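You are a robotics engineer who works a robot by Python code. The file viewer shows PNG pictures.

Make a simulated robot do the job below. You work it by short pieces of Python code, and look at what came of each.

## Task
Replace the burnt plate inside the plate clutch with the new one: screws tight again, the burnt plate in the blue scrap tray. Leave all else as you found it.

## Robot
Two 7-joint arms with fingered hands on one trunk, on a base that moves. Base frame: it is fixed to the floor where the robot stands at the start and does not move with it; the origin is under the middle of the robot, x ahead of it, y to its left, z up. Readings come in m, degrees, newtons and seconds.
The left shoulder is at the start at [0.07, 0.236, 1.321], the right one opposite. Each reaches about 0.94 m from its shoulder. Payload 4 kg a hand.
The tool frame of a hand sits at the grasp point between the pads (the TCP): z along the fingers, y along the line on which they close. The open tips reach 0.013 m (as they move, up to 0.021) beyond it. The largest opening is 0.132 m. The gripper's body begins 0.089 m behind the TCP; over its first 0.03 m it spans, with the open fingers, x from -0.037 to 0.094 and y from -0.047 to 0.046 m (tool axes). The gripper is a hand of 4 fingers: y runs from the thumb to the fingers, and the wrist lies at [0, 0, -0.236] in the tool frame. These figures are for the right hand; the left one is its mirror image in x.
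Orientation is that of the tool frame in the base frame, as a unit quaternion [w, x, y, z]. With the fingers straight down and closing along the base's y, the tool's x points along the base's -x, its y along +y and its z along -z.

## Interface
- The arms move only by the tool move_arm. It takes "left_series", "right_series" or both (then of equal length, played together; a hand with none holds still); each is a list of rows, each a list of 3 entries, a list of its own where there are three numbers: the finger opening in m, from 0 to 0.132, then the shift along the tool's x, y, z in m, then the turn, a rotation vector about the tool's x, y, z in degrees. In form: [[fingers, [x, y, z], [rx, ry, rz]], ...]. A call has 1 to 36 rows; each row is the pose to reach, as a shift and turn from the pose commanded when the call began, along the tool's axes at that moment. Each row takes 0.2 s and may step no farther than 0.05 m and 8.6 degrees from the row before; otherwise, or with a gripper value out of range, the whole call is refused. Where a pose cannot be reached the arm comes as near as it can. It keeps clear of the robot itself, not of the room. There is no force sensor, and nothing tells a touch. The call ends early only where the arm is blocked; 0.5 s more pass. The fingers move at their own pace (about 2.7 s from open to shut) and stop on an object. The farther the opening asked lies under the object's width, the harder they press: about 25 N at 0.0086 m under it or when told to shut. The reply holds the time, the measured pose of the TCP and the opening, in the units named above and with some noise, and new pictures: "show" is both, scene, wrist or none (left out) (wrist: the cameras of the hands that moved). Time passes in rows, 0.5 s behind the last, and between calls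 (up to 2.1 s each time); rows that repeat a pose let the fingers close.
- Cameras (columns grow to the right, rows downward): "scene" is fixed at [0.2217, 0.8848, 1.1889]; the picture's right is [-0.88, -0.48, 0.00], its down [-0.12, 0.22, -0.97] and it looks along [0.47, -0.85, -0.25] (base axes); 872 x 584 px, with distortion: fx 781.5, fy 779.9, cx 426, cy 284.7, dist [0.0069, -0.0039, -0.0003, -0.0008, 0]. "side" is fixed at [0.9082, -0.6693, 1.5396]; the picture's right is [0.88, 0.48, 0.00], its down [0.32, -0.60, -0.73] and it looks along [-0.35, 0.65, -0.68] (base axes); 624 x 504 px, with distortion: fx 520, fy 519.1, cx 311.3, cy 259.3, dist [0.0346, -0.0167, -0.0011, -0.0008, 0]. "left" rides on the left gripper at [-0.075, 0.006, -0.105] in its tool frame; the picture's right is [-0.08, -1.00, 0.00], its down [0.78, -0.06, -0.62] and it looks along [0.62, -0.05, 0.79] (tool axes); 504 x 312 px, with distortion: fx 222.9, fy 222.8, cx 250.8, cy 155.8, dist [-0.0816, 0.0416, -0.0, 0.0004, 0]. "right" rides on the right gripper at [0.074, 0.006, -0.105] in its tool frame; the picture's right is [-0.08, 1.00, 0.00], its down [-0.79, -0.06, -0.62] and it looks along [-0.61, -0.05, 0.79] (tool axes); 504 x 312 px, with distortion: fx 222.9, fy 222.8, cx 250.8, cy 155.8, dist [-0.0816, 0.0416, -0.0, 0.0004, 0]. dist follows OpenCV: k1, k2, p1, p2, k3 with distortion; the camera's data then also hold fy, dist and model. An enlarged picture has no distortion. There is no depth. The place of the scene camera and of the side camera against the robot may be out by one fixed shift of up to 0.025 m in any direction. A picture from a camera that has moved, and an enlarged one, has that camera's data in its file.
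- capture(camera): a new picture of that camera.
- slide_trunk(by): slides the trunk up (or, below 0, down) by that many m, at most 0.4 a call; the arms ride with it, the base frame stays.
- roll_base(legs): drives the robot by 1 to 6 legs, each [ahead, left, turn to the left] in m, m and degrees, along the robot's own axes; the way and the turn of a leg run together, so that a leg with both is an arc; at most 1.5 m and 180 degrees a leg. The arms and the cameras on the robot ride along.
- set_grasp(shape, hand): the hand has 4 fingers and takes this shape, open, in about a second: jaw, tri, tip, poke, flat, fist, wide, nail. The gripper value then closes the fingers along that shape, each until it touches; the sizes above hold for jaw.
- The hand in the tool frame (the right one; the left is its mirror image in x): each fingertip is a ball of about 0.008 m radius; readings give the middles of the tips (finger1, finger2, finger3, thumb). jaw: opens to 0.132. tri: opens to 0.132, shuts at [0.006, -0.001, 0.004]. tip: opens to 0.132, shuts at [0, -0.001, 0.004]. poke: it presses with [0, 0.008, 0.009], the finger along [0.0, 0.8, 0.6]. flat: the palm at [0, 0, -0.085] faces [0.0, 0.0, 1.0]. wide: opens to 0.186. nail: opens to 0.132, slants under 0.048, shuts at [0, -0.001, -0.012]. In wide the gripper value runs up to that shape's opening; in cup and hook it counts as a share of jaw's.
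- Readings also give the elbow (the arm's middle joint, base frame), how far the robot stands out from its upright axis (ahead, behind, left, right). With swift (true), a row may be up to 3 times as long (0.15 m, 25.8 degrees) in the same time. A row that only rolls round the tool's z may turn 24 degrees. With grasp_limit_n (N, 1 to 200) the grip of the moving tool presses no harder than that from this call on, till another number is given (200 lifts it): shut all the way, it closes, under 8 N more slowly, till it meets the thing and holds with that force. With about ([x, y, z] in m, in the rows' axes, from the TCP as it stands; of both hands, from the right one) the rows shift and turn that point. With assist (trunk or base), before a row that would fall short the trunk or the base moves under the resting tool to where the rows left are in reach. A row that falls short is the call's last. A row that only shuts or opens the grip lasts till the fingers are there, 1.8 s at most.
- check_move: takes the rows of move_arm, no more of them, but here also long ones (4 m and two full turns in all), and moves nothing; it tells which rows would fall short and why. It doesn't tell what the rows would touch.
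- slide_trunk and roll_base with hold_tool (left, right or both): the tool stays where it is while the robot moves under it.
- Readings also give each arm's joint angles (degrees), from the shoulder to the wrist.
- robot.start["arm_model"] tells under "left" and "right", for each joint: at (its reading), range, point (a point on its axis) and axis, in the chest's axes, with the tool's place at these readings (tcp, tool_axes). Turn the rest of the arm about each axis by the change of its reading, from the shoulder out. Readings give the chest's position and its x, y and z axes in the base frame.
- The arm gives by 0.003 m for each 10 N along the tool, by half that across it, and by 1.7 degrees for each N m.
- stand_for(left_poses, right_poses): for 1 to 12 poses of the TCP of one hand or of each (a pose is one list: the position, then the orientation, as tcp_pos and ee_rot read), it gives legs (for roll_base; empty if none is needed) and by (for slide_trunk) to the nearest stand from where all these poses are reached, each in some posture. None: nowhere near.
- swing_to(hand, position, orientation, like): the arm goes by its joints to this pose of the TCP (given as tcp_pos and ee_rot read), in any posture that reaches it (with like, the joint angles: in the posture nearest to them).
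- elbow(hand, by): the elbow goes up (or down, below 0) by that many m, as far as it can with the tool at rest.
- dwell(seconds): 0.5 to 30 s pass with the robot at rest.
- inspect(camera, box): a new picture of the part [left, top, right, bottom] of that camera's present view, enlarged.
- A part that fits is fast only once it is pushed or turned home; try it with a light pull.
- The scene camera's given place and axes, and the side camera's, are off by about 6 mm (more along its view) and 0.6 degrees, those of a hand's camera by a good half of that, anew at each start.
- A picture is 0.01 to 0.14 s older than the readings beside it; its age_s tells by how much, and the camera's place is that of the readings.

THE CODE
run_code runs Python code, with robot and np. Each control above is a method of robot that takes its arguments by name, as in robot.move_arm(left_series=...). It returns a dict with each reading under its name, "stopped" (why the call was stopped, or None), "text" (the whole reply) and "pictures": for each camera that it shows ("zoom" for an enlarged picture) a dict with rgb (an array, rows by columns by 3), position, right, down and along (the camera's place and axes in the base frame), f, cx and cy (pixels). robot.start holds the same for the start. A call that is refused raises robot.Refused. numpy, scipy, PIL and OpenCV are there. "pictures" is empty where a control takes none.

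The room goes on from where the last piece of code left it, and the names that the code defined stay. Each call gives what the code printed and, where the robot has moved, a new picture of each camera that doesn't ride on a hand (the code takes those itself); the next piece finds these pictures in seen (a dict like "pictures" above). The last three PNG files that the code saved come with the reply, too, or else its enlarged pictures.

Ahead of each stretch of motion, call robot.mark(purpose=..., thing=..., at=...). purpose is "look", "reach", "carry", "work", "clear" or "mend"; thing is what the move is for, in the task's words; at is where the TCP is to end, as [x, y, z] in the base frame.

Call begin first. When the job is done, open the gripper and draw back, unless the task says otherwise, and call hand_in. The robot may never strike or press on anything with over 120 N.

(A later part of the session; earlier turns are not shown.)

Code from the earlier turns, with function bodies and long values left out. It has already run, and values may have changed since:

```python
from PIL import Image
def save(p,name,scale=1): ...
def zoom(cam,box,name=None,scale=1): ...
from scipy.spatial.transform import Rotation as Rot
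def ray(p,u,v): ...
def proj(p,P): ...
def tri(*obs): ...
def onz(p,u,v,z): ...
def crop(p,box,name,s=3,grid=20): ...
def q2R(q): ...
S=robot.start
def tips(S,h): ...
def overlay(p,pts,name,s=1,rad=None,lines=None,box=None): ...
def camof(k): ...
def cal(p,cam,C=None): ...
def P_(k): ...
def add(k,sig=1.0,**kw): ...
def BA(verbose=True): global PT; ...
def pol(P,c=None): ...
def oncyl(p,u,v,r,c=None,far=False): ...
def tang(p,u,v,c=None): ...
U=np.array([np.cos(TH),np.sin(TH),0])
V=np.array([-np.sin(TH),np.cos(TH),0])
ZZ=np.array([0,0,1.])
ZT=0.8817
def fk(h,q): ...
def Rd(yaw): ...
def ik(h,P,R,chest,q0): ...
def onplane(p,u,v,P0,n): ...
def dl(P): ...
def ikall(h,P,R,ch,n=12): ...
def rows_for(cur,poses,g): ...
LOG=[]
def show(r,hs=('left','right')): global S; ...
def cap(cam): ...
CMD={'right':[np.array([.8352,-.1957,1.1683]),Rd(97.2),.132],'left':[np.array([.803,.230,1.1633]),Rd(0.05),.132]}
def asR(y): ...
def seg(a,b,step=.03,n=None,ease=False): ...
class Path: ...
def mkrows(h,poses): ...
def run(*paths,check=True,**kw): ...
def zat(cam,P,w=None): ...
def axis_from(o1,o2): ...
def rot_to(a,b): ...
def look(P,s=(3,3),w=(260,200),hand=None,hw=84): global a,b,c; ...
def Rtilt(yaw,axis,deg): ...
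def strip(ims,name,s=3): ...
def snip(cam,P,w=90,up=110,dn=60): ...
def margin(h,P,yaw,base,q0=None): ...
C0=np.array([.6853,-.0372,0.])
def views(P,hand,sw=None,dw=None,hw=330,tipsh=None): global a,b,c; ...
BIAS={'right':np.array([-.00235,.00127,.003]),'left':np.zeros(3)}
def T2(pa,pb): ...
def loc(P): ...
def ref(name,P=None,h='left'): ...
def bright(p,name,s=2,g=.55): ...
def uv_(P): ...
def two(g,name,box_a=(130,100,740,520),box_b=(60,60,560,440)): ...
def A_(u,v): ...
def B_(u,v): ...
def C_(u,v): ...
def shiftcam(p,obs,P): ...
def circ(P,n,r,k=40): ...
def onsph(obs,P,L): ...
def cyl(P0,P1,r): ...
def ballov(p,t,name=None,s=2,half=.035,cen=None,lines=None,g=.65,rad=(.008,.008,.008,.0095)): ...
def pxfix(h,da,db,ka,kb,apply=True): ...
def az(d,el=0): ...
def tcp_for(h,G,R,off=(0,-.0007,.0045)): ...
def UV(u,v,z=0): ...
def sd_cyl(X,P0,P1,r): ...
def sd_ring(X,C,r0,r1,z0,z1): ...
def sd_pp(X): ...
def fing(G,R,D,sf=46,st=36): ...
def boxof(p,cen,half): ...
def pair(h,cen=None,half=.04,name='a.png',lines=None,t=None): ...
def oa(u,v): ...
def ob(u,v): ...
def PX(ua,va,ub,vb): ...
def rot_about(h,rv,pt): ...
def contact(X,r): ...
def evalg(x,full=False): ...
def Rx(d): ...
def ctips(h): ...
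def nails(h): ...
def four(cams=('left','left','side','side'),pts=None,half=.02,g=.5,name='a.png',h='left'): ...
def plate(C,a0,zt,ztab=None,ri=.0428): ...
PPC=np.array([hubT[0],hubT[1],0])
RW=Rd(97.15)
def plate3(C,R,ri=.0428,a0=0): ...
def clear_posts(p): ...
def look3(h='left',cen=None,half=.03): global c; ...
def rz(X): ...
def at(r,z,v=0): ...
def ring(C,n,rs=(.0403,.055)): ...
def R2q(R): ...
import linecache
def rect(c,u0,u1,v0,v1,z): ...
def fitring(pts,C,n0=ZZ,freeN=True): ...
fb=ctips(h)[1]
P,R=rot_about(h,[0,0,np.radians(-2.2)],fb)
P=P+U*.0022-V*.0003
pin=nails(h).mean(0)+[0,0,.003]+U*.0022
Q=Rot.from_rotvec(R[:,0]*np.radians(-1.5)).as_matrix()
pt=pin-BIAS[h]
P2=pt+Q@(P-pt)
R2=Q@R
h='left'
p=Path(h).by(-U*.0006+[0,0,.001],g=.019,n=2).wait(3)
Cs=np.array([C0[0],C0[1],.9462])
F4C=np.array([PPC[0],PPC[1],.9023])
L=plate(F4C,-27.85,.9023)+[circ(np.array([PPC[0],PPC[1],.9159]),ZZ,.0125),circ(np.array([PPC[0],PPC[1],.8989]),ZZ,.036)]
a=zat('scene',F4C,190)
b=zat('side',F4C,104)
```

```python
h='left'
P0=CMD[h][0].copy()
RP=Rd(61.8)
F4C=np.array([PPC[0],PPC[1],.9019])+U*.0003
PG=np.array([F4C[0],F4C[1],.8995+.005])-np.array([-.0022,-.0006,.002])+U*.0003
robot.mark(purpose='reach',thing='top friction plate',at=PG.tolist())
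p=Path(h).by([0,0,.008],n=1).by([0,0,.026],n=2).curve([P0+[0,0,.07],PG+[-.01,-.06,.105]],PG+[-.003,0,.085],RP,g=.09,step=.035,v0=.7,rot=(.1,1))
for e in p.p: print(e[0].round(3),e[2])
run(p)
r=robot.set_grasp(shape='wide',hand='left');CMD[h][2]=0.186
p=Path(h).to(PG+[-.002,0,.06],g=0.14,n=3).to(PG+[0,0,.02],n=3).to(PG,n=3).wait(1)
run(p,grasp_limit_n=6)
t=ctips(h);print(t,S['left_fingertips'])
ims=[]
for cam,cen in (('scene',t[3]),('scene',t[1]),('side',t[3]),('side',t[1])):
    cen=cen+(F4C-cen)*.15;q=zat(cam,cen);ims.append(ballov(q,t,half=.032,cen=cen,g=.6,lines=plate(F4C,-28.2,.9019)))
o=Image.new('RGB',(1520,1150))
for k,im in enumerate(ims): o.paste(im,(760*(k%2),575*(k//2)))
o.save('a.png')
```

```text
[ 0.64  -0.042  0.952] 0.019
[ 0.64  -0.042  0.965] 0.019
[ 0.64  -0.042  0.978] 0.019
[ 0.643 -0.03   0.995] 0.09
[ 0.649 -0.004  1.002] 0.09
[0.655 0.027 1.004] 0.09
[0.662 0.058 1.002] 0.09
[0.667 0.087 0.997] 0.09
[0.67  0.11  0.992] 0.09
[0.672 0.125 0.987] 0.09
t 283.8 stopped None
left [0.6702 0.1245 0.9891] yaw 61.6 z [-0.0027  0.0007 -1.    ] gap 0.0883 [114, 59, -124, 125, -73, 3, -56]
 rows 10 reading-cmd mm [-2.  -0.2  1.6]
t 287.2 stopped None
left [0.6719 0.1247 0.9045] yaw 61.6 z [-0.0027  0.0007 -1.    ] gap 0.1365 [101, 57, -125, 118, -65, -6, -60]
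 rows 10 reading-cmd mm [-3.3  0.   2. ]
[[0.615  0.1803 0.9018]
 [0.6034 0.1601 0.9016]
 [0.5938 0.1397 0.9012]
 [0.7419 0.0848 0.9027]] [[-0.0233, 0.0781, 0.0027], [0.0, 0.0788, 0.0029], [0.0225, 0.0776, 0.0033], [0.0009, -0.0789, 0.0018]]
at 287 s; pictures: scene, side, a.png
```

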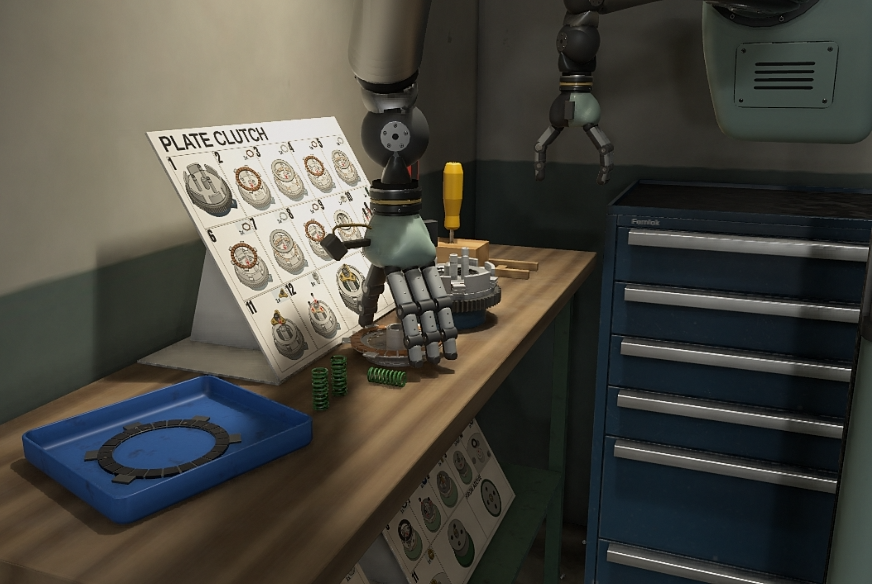

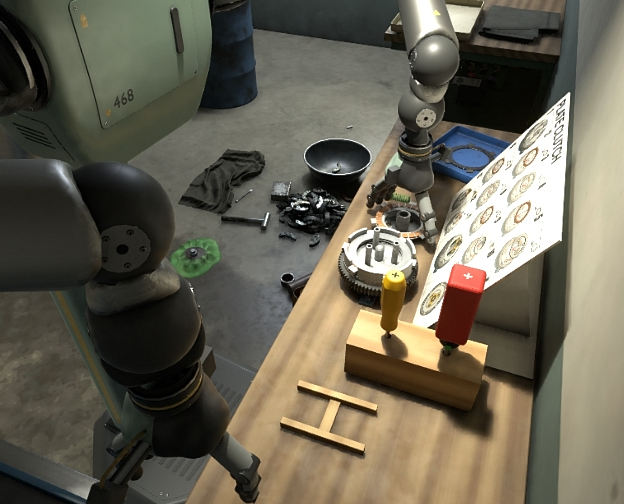

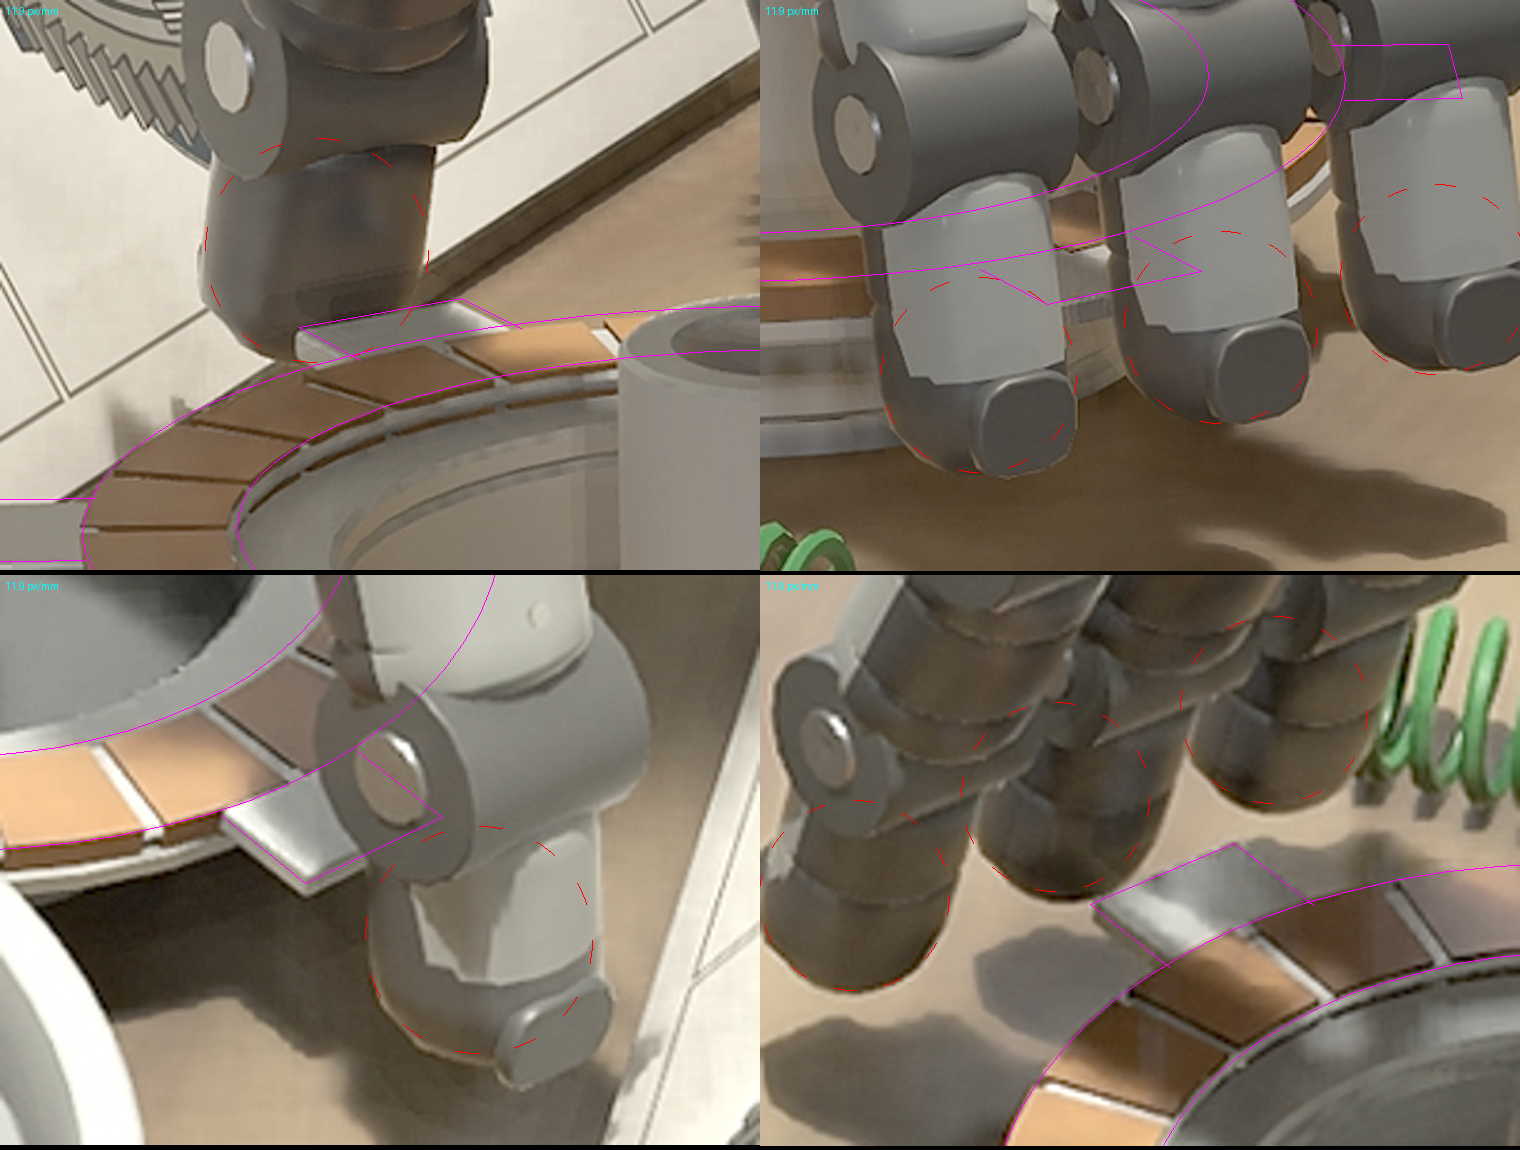

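```python
h='left'
p=Path(h).by(az(61.8)*.0013+[0,0,-.0006],g=.133,n=1).grip(0.121,6)
run(p,grasp_limit_n=6)
OFF4=CMD[h][0]-F4C
robot.mark(purpose='carry',thing='top friction plate back into the clutch',at=(C0+[0,0,.951]).tolist())
p=Path(h).by([0,0,.004],n=2).by([0,0,.016],n=3)
run(p)
Cn=F4C+[0,0,.02]
pair('left',cen=Cn,half=0.085,lines=plate(Cn,-28.2,Cn[2]));print(S['left_fingertips'])
```

```text
t 289.3 stopped None
left [0.673  0.1246 0.9031] yaw 61.6 z [-0.0017 -0.001  -1.    ] gap 0.1259 [101, 57, -125, 118, -65, -6, -61]
 rows 7 reading-cmd mm [-2.8 -1.2  1.2]
t 290.7 stopped None
left [0.6727 0.125  0.9242] yaw 61.6 z [-0.0027  0.0007 -1.    ] gap 0.1244 [103, 58, -124, 120, -67, -4, -60]
 rows 5 reading-cmd mm [-3.1 -0.8  2.3]
[[-0.0223, 0.0648, 0.0072], [0.0001, 0.0696, 0.0047], [0.0233, 0.0654, 0.0068], [-0.0001, -0.0736, 0.0044]]
at 291 s; pictures: scene, side, a.png
```

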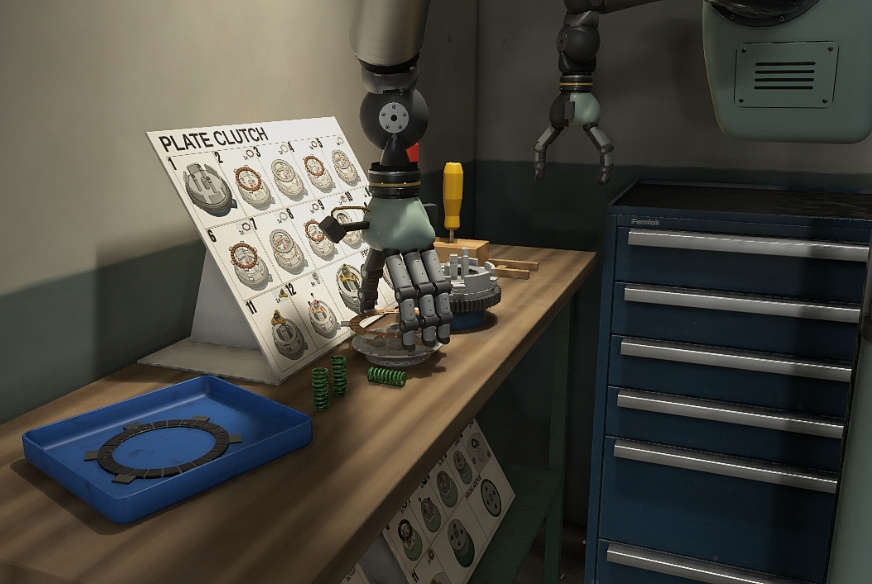

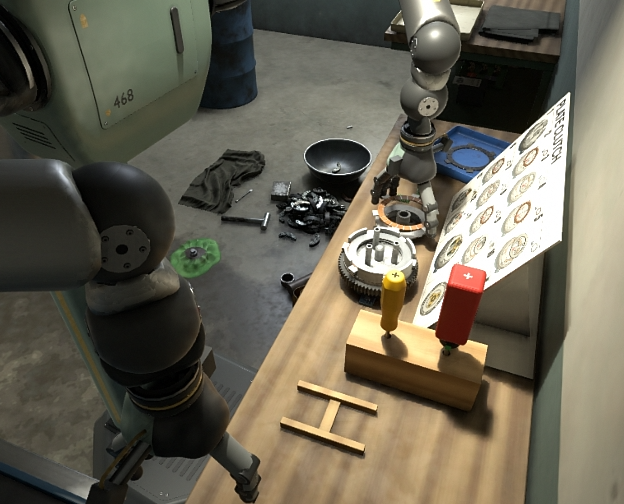

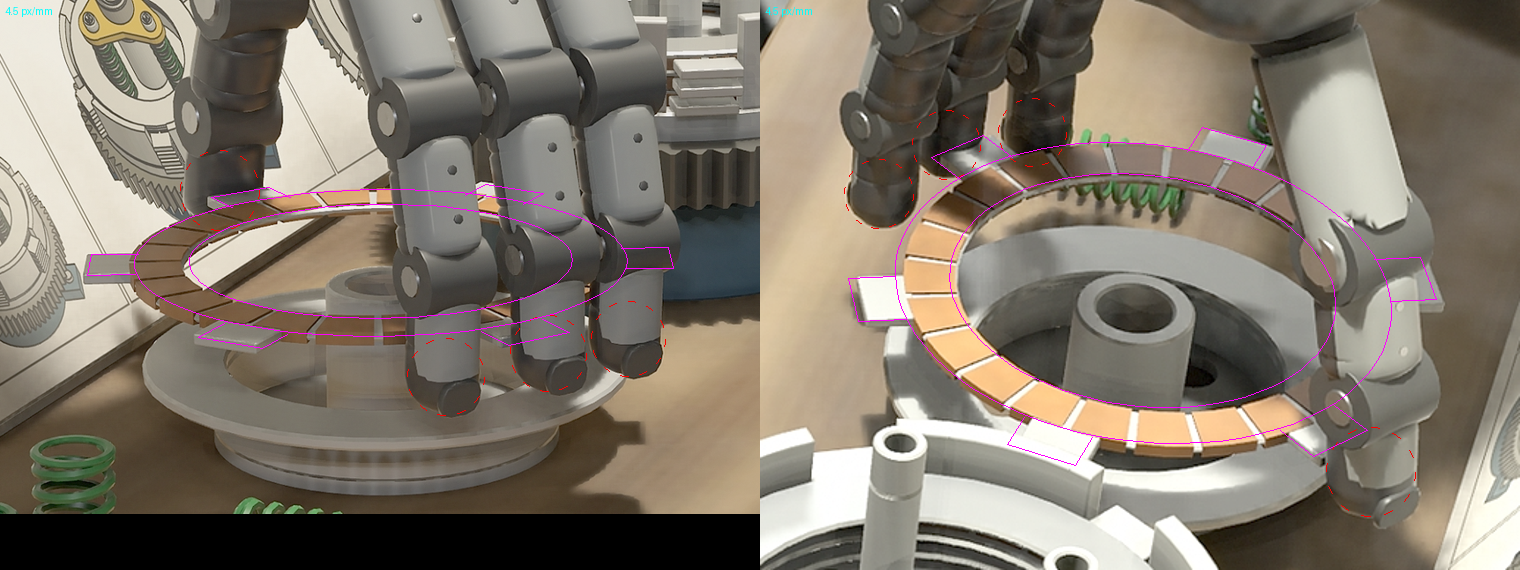

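```python
h='left'
P0=CMD[h][0].copy()
o4=CMD[h][1].T@(Cn+az(-28)*.0015-(P0+BIAS[h]));print(o4)
Cs=np.array([C0[0],C0[1],.9665])
PT=Cs-RW@o4-BIAS[h]
p=Path(h).curve([P0+[0,0,.125],PT+[0,0.0,.06]],PT+[0,0,.02],RW,step=.025,rot=(.15,.85),v0=.5).to(PT,n=4)
for e in p.p: print((e[0]).round(4),round(np.linalg.norm((e[0]-PT)[:2]),3))
print(clear_posts(p))
run(p)
L=plate(Cs,7.15,Cs[2])
a=zat('scene',Cs,150);b=zat('side',Cs,115)
overlay(a,[],'b.png',1.7,lines=L);overlay(b,[],'c.png',2.3,lines=L)
```

```text
[ 0.0003 -0.0009  0.002 ]
[0.6758 0.1253 0.9339] 0.161
[0.676  0.1227 0.95  ] 0.158
[0.6765 0.1162 0.9684] 0.152
[0.6773 0.104  0.9868] 0.14
[0.6785 0.086  1.002 ] 0.121
[0.68   0.0638 1.012 ] 0.099
[0.6817 0.0401 1.0167] 0.075
[0.6832 0.0169 1.0167] 0.052
[ 0.6847 -0.0039  1.0129] 0.031
[ 0.6858 -0.0209  1.0058] 0.014
[ 0.6866 -0.032   0.9961] 0.003
[ 0.6868 -0.0352  0.9865] 0.0
[ 0.6868 -0.0352  0.9815] 0.0
[ 0.6868 -0.0352  0.9765] 0.0
[ 0.6868 -0.0352  0.9715] 0.0
[ 0.6868 -0.0352  0.9665] 0.0
0.003069925334761567
t 294.9 stopped None
left [ 0.6841 -0.036   0.9668] yaw 96.6 z [-0.0025 -0.0058 -1.    ] gap 0.1245 [104, 33, -116, 120, -68, 2, 1]
 rows 16 reading-cmd mm [-2.7 -0.8  0.3]
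at 295 s; pictures: scene, side, b.png, c.png
```

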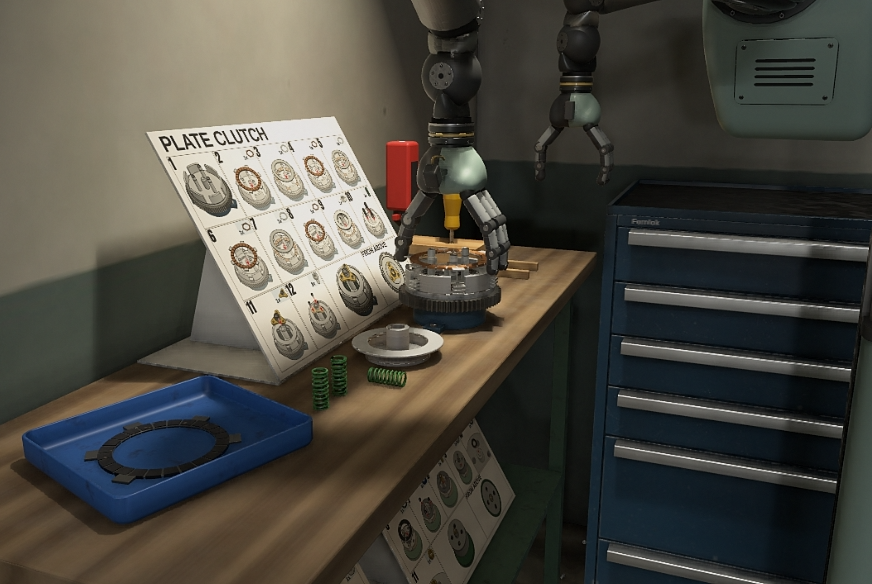

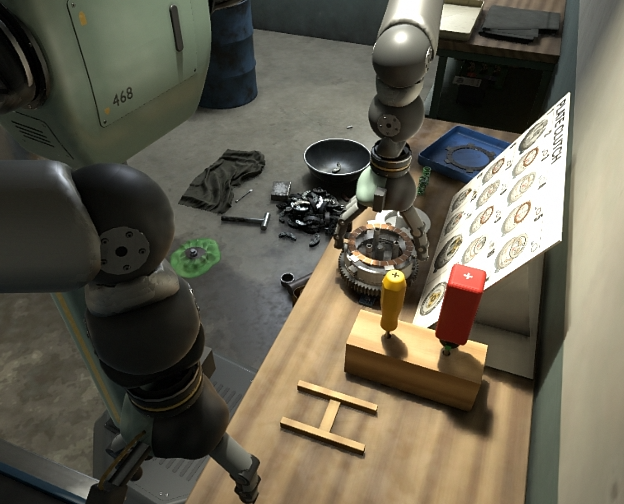

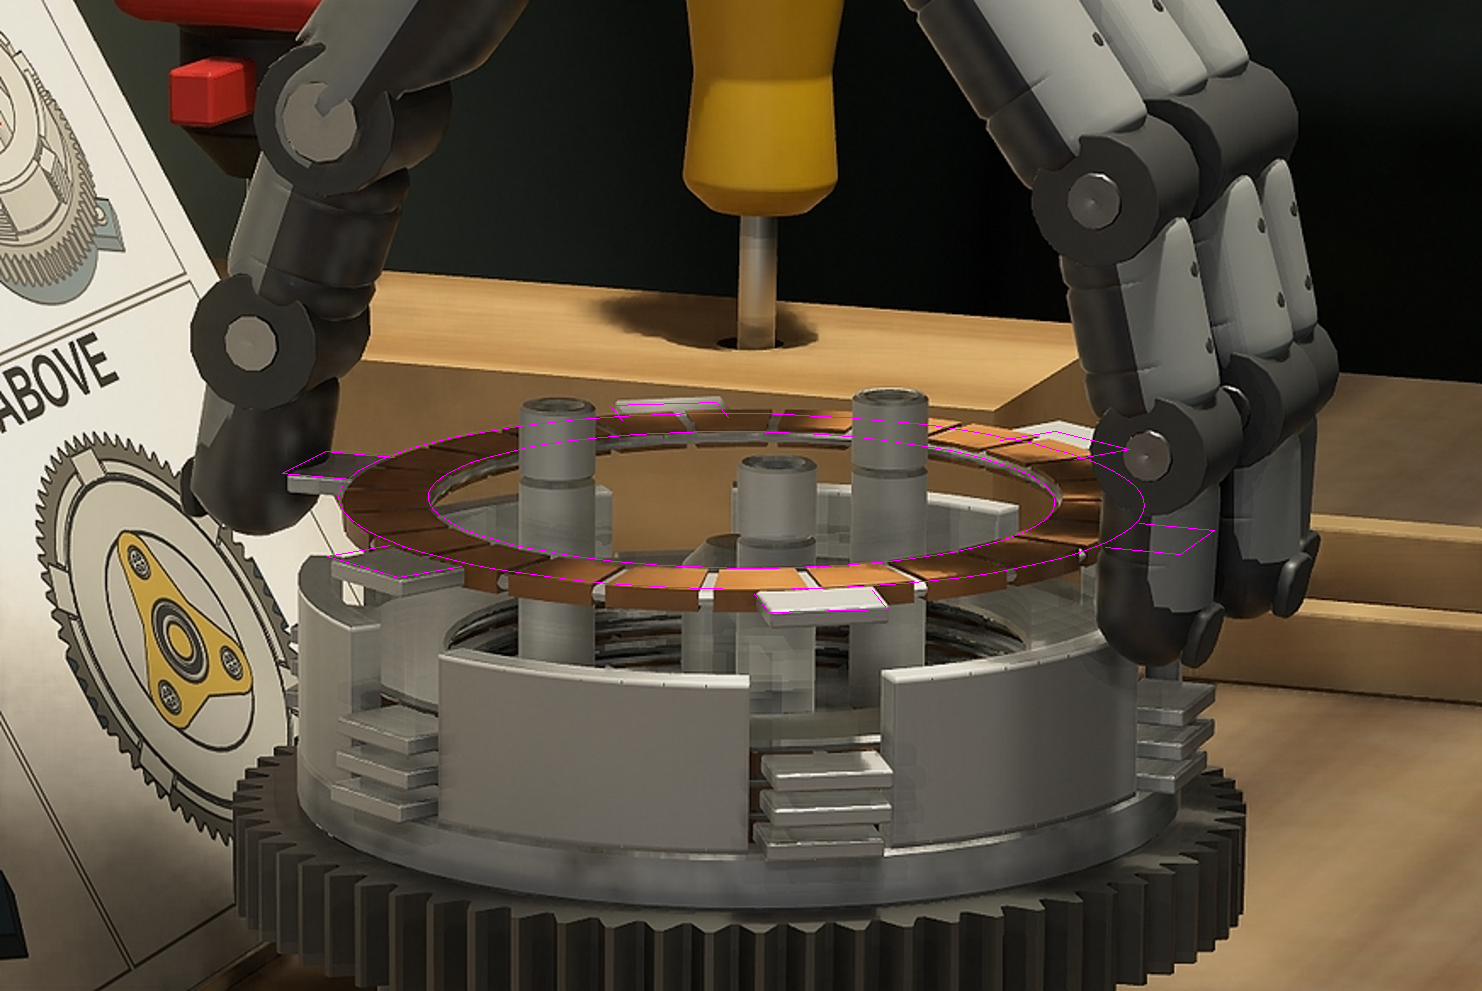

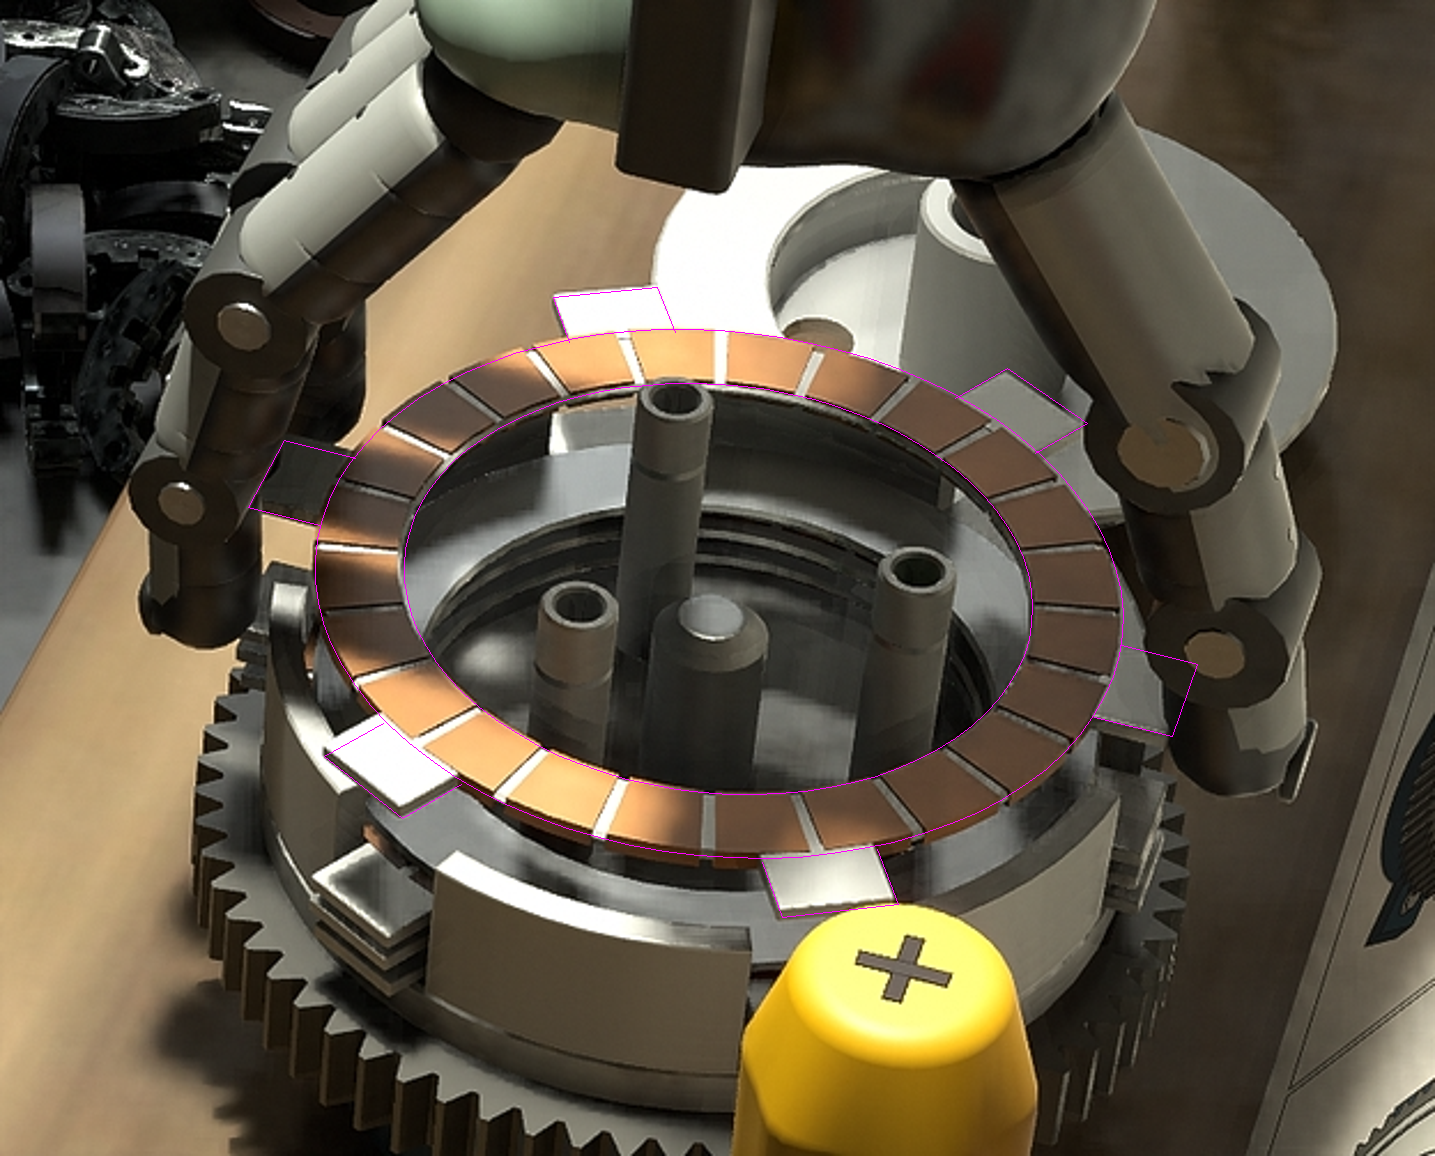

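```python
h='left'
p=Path(h).by(U*.0003+[0,0,-.017],n=6).wait(1)
run(p)
robot.mark(purpose='clear',thing='top friction plate',at=(CMD[h][0]+[0,0,.05]).tolist())
p=Path(h).grip(.14,3).by([0,0,.022],n=2)
run(p)
Cs=np.array([C0[0],C0[1],.9495])
pair('left',cen=Cs,half=0.078,lines=plate(Cs,7.15,Cs[2]))
P3=np.array([PPC[0],PPC[1],.8989])
L=[circ(np.array([PPC[0],PPC[1],.9159]),ZZ,.0125),circ(P3,ZZ,.036),circ(P3,ZZ,.055)]+[circ(np.array([PPC[0],PPC[1],ZT+.003])+az(a_)*.027,ZZ,.006) for a_ in (69,190,310)]
q=zat('left',P3,200);overlay(q,[],'b.png',2.5,lines=L)
q=zat('side',P3,104);overlay(q,[],'c.png',2,lines=L)
```

```text
t 296.8 stopped None
left [ 0.6847 -0.035   0.9518] yaw 96.8 z [ 0. -0. -1.] gap 0.1239 [102, 33, -117, 119, -67, 0, 1]
 rows 7 reading-cmd mm [-2.4  0.2  2.3]
t 299.6 stopped None
left [ 0.6848 -0.0364  0.9734] yaw 96.6 z [ 0.0043 -0.0012 -1.    ] gap 0.1376 [105, 33, -115, 120, -69, 2, 2]
 rows 5 reading-cmd mm [-2.3 -1.2  1.9]
at 300 s; pictures: scene, side, a.png, b.png, c.png
```

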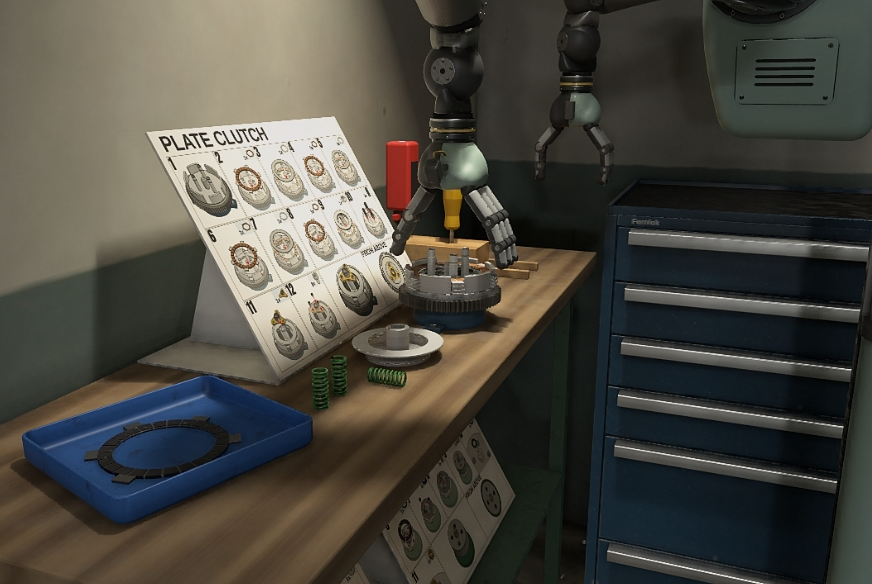

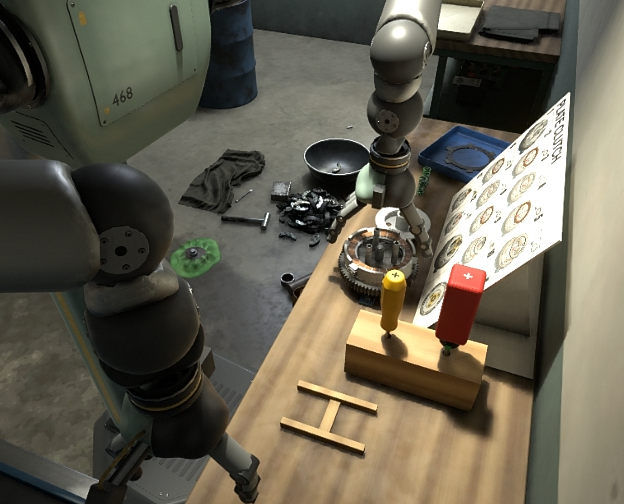

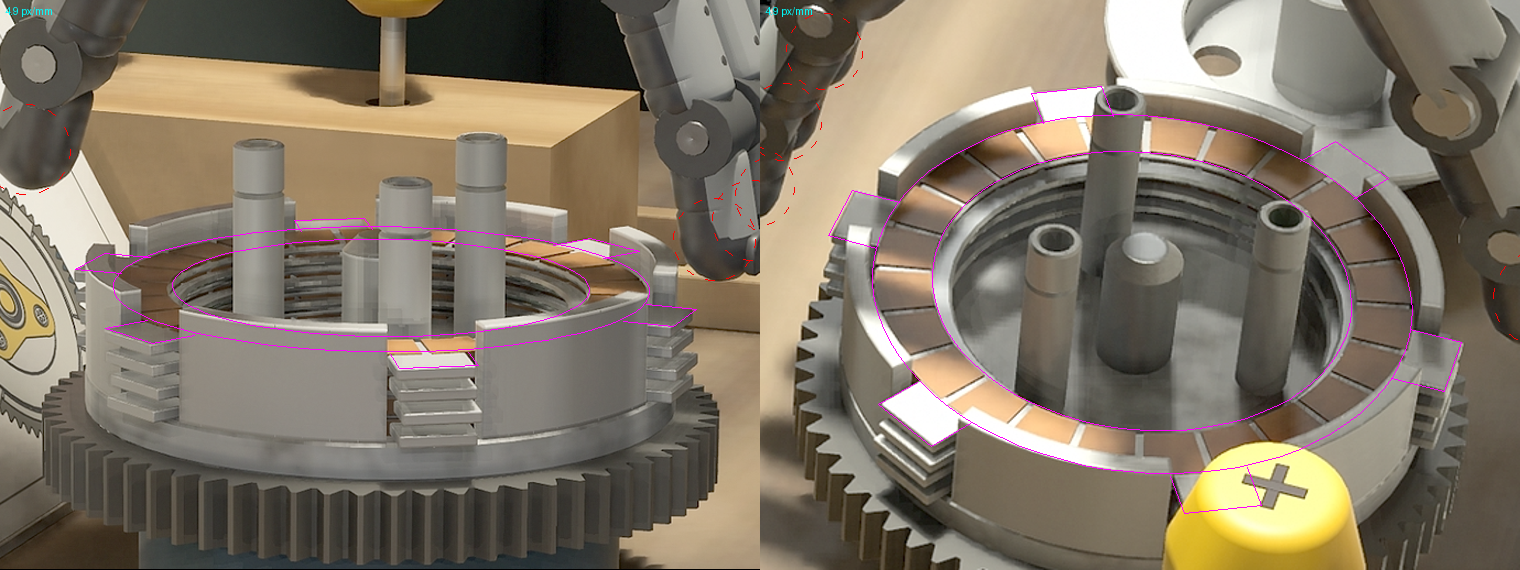

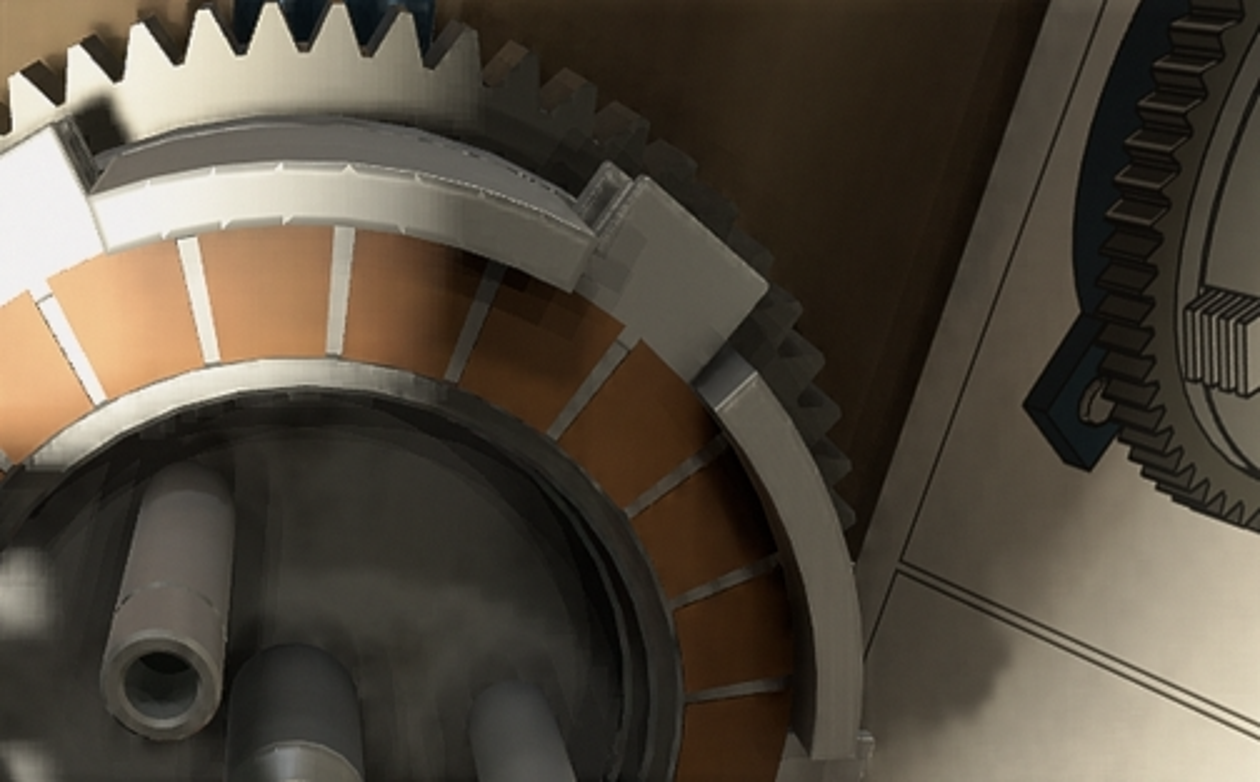

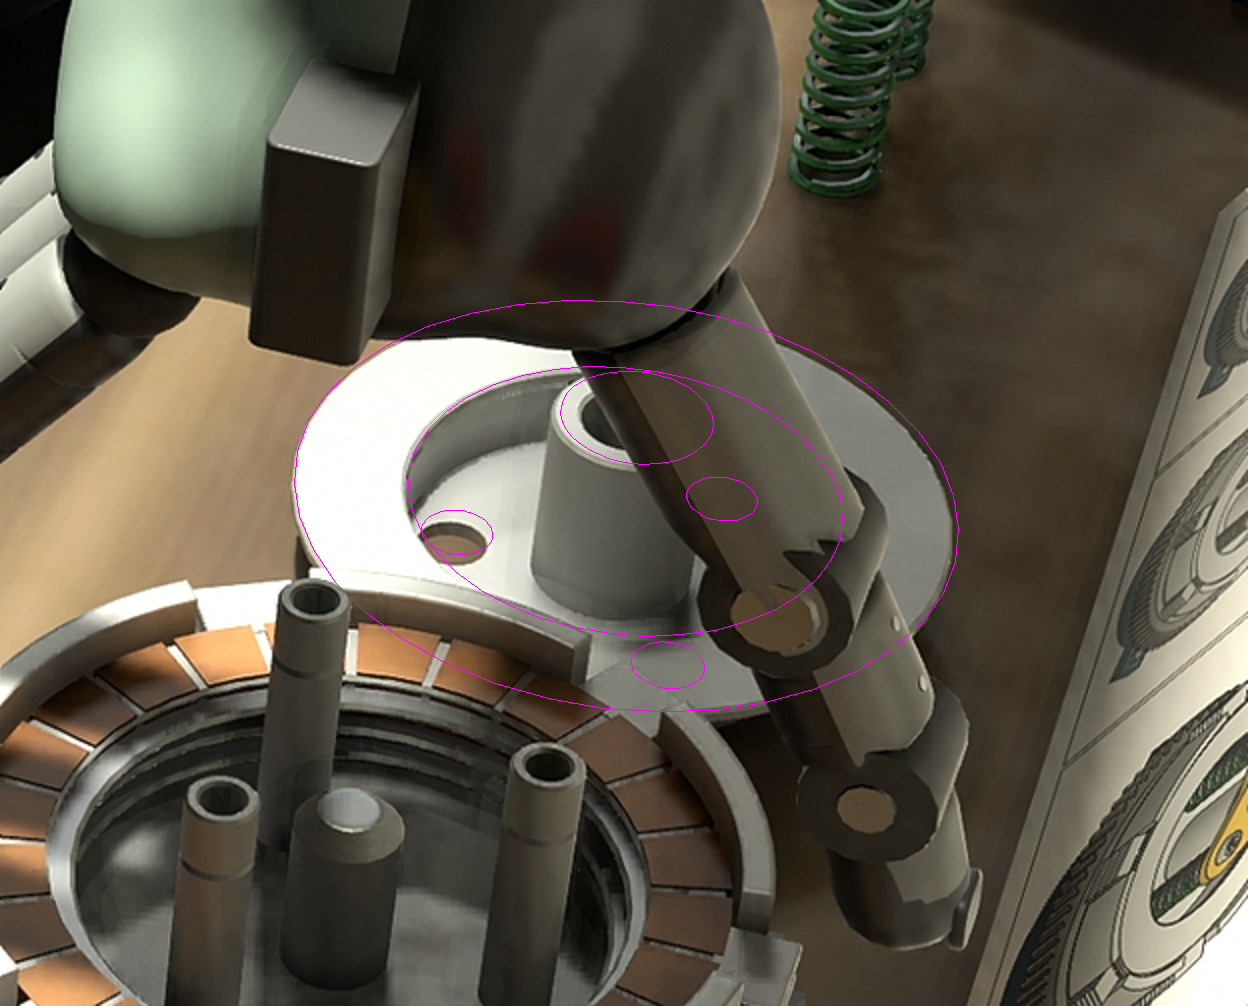

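```python
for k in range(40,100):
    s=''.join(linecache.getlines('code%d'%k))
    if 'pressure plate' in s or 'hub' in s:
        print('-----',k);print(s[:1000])
for L in LOG:
    if L.get('left_shape') in('tip','tri','jaw') and 60<L['time_s']<125:
        t=np.array(L['left_fingertips'])
        print(L['time_s'],L['left_shape'],np.round(L['left_tcp_pos'],4),L['left_finger_gap'],t[0],t[1],t[3])
```

```text
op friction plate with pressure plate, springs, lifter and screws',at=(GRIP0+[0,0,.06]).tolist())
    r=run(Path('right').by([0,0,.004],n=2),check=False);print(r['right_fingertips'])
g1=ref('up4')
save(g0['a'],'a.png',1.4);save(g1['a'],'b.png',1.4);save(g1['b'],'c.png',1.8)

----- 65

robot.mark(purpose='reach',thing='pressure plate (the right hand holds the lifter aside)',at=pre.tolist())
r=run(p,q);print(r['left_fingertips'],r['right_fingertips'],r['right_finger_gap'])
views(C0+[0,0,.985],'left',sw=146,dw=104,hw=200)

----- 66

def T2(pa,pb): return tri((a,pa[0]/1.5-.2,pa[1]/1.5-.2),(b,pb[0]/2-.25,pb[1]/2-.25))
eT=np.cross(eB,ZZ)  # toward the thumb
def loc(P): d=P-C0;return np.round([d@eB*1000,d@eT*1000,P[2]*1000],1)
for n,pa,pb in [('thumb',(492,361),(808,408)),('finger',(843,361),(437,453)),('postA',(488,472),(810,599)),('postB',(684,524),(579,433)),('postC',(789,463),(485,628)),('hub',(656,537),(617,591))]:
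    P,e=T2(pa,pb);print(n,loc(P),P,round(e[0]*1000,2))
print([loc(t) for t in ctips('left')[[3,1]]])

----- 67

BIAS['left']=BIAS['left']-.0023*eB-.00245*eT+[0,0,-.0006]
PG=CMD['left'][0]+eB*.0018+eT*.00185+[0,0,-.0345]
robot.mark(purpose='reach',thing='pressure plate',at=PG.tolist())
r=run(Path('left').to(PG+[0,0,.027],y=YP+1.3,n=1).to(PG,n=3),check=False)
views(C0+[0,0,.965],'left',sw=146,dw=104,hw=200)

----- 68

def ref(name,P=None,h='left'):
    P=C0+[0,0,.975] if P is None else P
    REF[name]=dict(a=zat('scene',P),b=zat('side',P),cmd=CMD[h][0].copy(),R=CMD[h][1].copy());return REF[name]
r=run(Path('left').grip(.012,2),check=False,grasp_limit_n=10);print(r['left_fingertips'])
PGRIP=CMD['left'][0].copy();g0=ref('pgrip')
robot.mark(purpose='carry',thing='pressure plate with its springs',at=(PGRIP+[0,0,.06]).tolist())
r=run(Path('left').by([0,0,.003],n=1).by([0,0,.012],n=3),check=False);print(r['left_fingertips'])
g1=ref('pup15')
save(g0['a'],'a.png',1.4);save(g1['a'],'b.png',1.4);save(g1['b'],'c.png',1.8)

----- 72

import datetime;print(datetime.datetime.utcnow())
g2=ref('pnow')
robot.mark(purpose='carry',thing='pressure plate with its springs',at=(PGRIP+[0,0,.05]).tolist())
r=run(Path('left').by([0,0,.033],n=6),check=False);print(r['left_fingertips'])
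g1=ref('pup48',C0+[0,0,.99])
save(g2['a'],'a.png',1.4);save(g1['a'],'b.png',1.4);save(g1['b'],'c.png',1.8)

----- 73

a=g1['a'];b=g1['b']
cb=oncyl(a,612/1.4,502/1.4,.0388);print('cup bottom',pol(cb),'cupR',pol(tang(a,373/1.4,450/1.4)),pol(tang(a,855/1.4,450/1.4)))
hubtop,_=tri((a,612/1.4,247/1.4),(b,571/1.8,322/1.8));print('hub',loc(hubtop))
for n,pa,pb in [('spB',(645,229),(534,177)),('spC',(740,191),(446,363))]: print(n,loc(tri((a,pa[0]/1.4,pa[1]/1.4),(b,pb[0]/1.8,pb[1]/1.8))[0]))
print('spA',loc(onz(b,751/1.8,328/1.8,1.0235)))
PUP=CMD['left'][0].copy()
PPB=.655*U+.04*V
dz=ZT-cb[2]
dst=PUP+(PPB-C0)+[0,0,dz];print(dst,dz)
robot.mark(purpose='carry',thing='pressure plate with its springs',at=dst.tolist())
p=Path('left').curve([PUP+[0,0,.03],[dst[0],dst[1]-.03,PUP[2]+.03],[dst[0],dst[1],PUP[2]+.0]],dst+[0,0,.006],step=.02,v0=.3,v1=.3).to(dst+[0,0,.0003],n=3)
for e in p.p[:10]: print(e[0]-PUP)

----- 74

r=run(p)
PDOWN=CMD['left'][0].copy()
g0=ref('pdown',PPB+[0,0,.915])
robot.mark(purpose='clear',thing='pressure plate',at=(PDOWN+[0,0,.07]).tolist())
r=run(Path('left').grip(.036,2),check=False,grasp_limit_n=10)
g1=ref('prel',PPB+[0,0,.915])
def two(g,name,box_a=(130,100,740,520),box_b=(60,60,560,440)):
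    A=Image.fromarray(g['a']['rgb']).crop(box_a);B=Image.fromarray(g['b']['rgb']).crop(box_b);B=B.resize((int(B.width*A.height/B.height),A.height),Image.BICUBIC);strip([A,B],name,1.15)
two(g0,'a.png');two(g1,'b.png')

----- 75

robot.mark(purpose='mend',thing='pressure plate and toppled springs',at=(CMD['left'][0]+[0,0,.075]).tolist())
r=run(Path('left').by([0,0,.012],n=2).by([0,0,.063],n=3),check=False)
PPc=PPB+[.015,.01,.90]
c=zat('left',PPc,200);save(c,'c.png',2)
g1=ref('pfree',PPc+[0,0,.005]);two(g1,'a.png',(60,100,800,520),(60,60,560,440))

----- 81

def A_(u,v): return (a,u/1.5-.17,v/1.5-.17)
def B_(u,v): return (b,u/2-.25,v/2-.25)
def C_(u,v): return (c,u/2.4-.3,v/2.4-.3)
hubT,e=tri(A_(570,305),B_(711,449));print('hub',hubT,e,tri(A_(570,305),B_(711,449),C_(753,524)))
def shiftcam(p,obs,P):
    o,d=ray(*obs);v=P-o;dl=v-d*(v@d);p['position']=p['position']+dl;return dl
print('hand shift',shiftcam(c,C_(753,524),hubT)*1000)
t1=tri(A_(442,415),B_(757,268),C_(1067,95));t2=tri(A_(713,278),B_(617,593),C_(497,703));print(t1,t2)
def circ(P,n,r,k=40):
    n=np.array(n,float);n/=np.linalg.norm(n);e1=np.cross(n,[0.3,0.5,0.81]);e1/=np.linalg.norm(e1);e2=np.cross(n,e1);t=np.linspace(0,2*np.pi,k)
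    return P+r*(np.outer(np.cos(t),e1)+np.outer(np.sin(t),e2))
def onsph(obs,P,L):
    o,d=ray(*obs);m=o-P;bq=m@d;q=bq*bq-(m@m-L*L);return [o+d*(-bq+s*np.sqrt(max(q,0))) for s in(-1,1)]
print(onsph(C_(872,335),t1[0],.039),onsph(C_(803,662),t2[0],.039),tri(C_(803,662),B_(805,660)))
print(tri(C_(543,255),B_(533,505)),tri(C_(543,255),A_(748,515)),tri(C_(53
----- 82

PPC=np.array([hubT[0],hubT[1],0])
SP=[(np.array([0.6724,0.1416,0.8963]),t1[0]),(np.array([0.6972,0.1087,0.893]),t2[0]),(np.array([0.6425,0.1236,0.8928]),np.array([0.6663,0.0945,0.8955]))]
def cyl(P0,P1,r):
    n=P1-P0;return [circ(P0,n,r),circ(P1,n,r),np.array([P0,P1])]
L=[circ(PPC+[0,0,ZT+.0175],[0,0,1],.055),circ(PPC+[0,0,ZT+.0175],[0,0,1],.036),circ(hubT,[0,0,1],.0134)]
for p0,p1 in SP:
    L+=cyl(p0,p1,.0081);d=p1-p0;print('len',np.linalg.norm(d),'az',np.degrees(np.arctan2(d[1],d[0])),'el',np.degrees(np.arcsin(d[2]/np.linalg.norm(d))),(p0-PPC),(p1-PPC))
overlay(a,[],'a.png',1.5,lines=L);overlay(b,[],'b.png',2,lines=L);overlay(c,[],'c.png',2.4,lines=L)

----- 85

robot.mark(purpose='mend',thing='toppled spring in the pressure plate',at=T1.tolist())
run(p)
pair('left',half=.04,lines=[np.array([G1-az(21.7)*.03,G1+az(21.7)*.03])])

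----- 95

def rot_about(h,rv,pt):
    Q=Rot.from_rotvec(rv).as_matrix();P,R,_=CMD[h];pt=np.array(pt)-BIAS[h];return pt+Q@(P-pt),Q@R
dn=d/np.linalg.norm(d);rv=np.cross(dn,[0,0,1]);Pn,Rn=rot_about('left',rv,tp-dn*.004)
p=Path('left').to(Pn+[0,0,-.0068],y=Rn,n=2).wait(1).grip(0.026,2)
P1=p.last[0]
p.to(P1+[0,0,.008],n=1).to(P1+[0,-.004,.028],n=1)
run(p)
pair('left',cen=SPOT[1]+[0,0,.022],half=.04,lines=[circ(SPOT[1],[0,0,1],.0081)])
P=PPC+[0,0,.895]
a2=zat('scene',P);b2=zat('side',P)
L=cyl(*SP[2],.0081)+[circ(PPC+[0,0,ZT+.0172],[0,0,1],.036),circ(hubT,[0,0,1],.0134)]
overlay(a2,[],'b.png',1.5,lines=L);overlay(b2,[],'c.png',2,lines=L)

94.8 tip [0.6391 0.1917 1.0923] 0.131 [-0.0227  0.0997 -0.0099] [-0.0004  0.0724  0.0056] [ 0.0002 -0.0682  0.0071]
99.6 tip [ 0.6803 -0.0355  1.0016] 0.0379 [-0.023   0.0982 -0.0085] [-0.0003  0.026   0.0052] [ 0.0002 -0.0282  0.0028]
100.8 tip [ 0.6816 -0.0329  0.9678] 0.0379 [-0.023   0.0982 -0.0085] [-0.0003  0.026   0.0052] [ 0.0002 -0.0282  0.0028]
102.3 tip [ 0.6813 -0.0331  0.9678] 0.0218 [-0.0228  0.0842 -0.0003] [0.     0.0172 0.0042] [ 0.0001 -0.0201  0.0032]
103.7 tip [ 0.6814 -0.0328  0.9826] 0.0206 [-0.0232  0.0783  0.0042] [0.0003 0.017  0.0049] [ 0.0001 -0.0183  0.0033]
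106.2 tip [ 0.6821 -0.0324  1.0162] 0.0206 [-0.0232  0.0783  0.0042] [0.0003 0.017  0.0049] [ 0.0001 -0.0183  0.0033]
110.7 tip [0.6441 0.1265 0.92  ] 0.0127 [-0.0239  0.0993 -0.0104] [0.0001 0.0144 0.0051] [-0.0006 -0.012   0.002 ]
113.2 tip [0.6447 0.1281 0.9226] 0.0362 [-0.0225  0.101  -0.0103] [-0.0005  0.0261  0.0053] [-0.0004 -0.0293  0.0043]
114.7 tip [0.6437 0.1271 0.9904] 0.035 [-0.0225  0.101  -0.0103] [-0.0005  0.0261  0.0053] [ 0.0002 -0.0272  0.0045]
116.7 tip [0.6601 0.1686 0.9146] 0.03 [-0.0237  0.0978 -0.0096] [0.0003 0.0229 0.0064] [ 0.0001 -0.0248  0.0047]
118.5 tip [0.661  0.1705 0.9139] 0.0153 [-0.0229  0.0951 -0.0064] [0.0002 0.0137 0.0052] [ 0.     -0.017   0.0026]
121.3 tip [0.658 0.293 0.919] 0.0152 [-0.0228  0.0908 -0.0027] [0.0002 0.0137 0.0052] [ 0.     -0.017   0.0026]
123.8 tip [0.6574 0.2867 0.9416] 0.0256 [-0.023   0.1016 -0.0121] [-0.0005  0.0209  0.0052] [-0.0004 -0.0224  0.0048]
at 300 s; pictures: none, as the robot has not moved
```

```python
h='left'
P0=CMD[h][0].copy()
RH=Rd(70.5)
HG=np.array([PPC[0]-.0004,PPC[1],.909])
PG=tcp_for(h,HG,RH,off=(0,-.0007,.004))
robot.mark(purpose='reach',thing='pressure plate',at=PG.tolist())
p=Path(h).curve([P0+[0,0,.045],PG+[0,-.05,.11]],PG+[0,0,.075],RH,g=.10,step=.035,rot=(.15,1),v0=.6)
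print(clear_posts(p))
for e in p.p: print(e[0].round(3))
run(p)
r=robot.set_grasp(shape='tip',hand='left');CMD[h][2]=0.132
P3=np.array([PPC[0],PPC[1],.8989])
def ppL(C,a0,zb=ZT,R=np.eye(3)):
    "C: xy of the axis at the bottom"
    B=np.array([C[0],C[1],zb]);n=R[:,2]
    return [circ(B+n*.0342,n,.0125),circ(B+n*.0172,n,.036,80),circ(B+n*.0172,n,.055,80)]+[circ(B+n*.002+R@az(a0+120*k)*.027,n,.006) for k in range(3)]
L=ppL(PPC,70.5)
c=zat('left',P3,200);overlay(c,[],'b.png',2.5,lines=L)
b=zat('side',P3,104);overlay(b,[],'c.png',2,lines=L)
a=zat('scene',P3,160);overlay(a,[],'a.png',1.4,lines=L)
```

```text
0.021163208416954016
[ 0.686 -0.027  0.99 ]
[ 0.684 -0.004  1.003]
[0.68  0.027 1.009]
[0.677 0.06  1.008]
[0.675 0.089 1.002]
[0.674 0.112 0.994]
[0.674 0.126 0.986]
t 301.6 stopped None
left [0.6708 0.127  0.9873] yaw 70.2 z [-0.0016 -0.0012 -1.    ] gap 0.1005 [114, 60, -124, 124, -72, 3, -48]
 rows 7 reading-cmd mm [-2.9  1.   1.3]
at 303 s; pictures: scene, side, b.png, c.png, a.png
```

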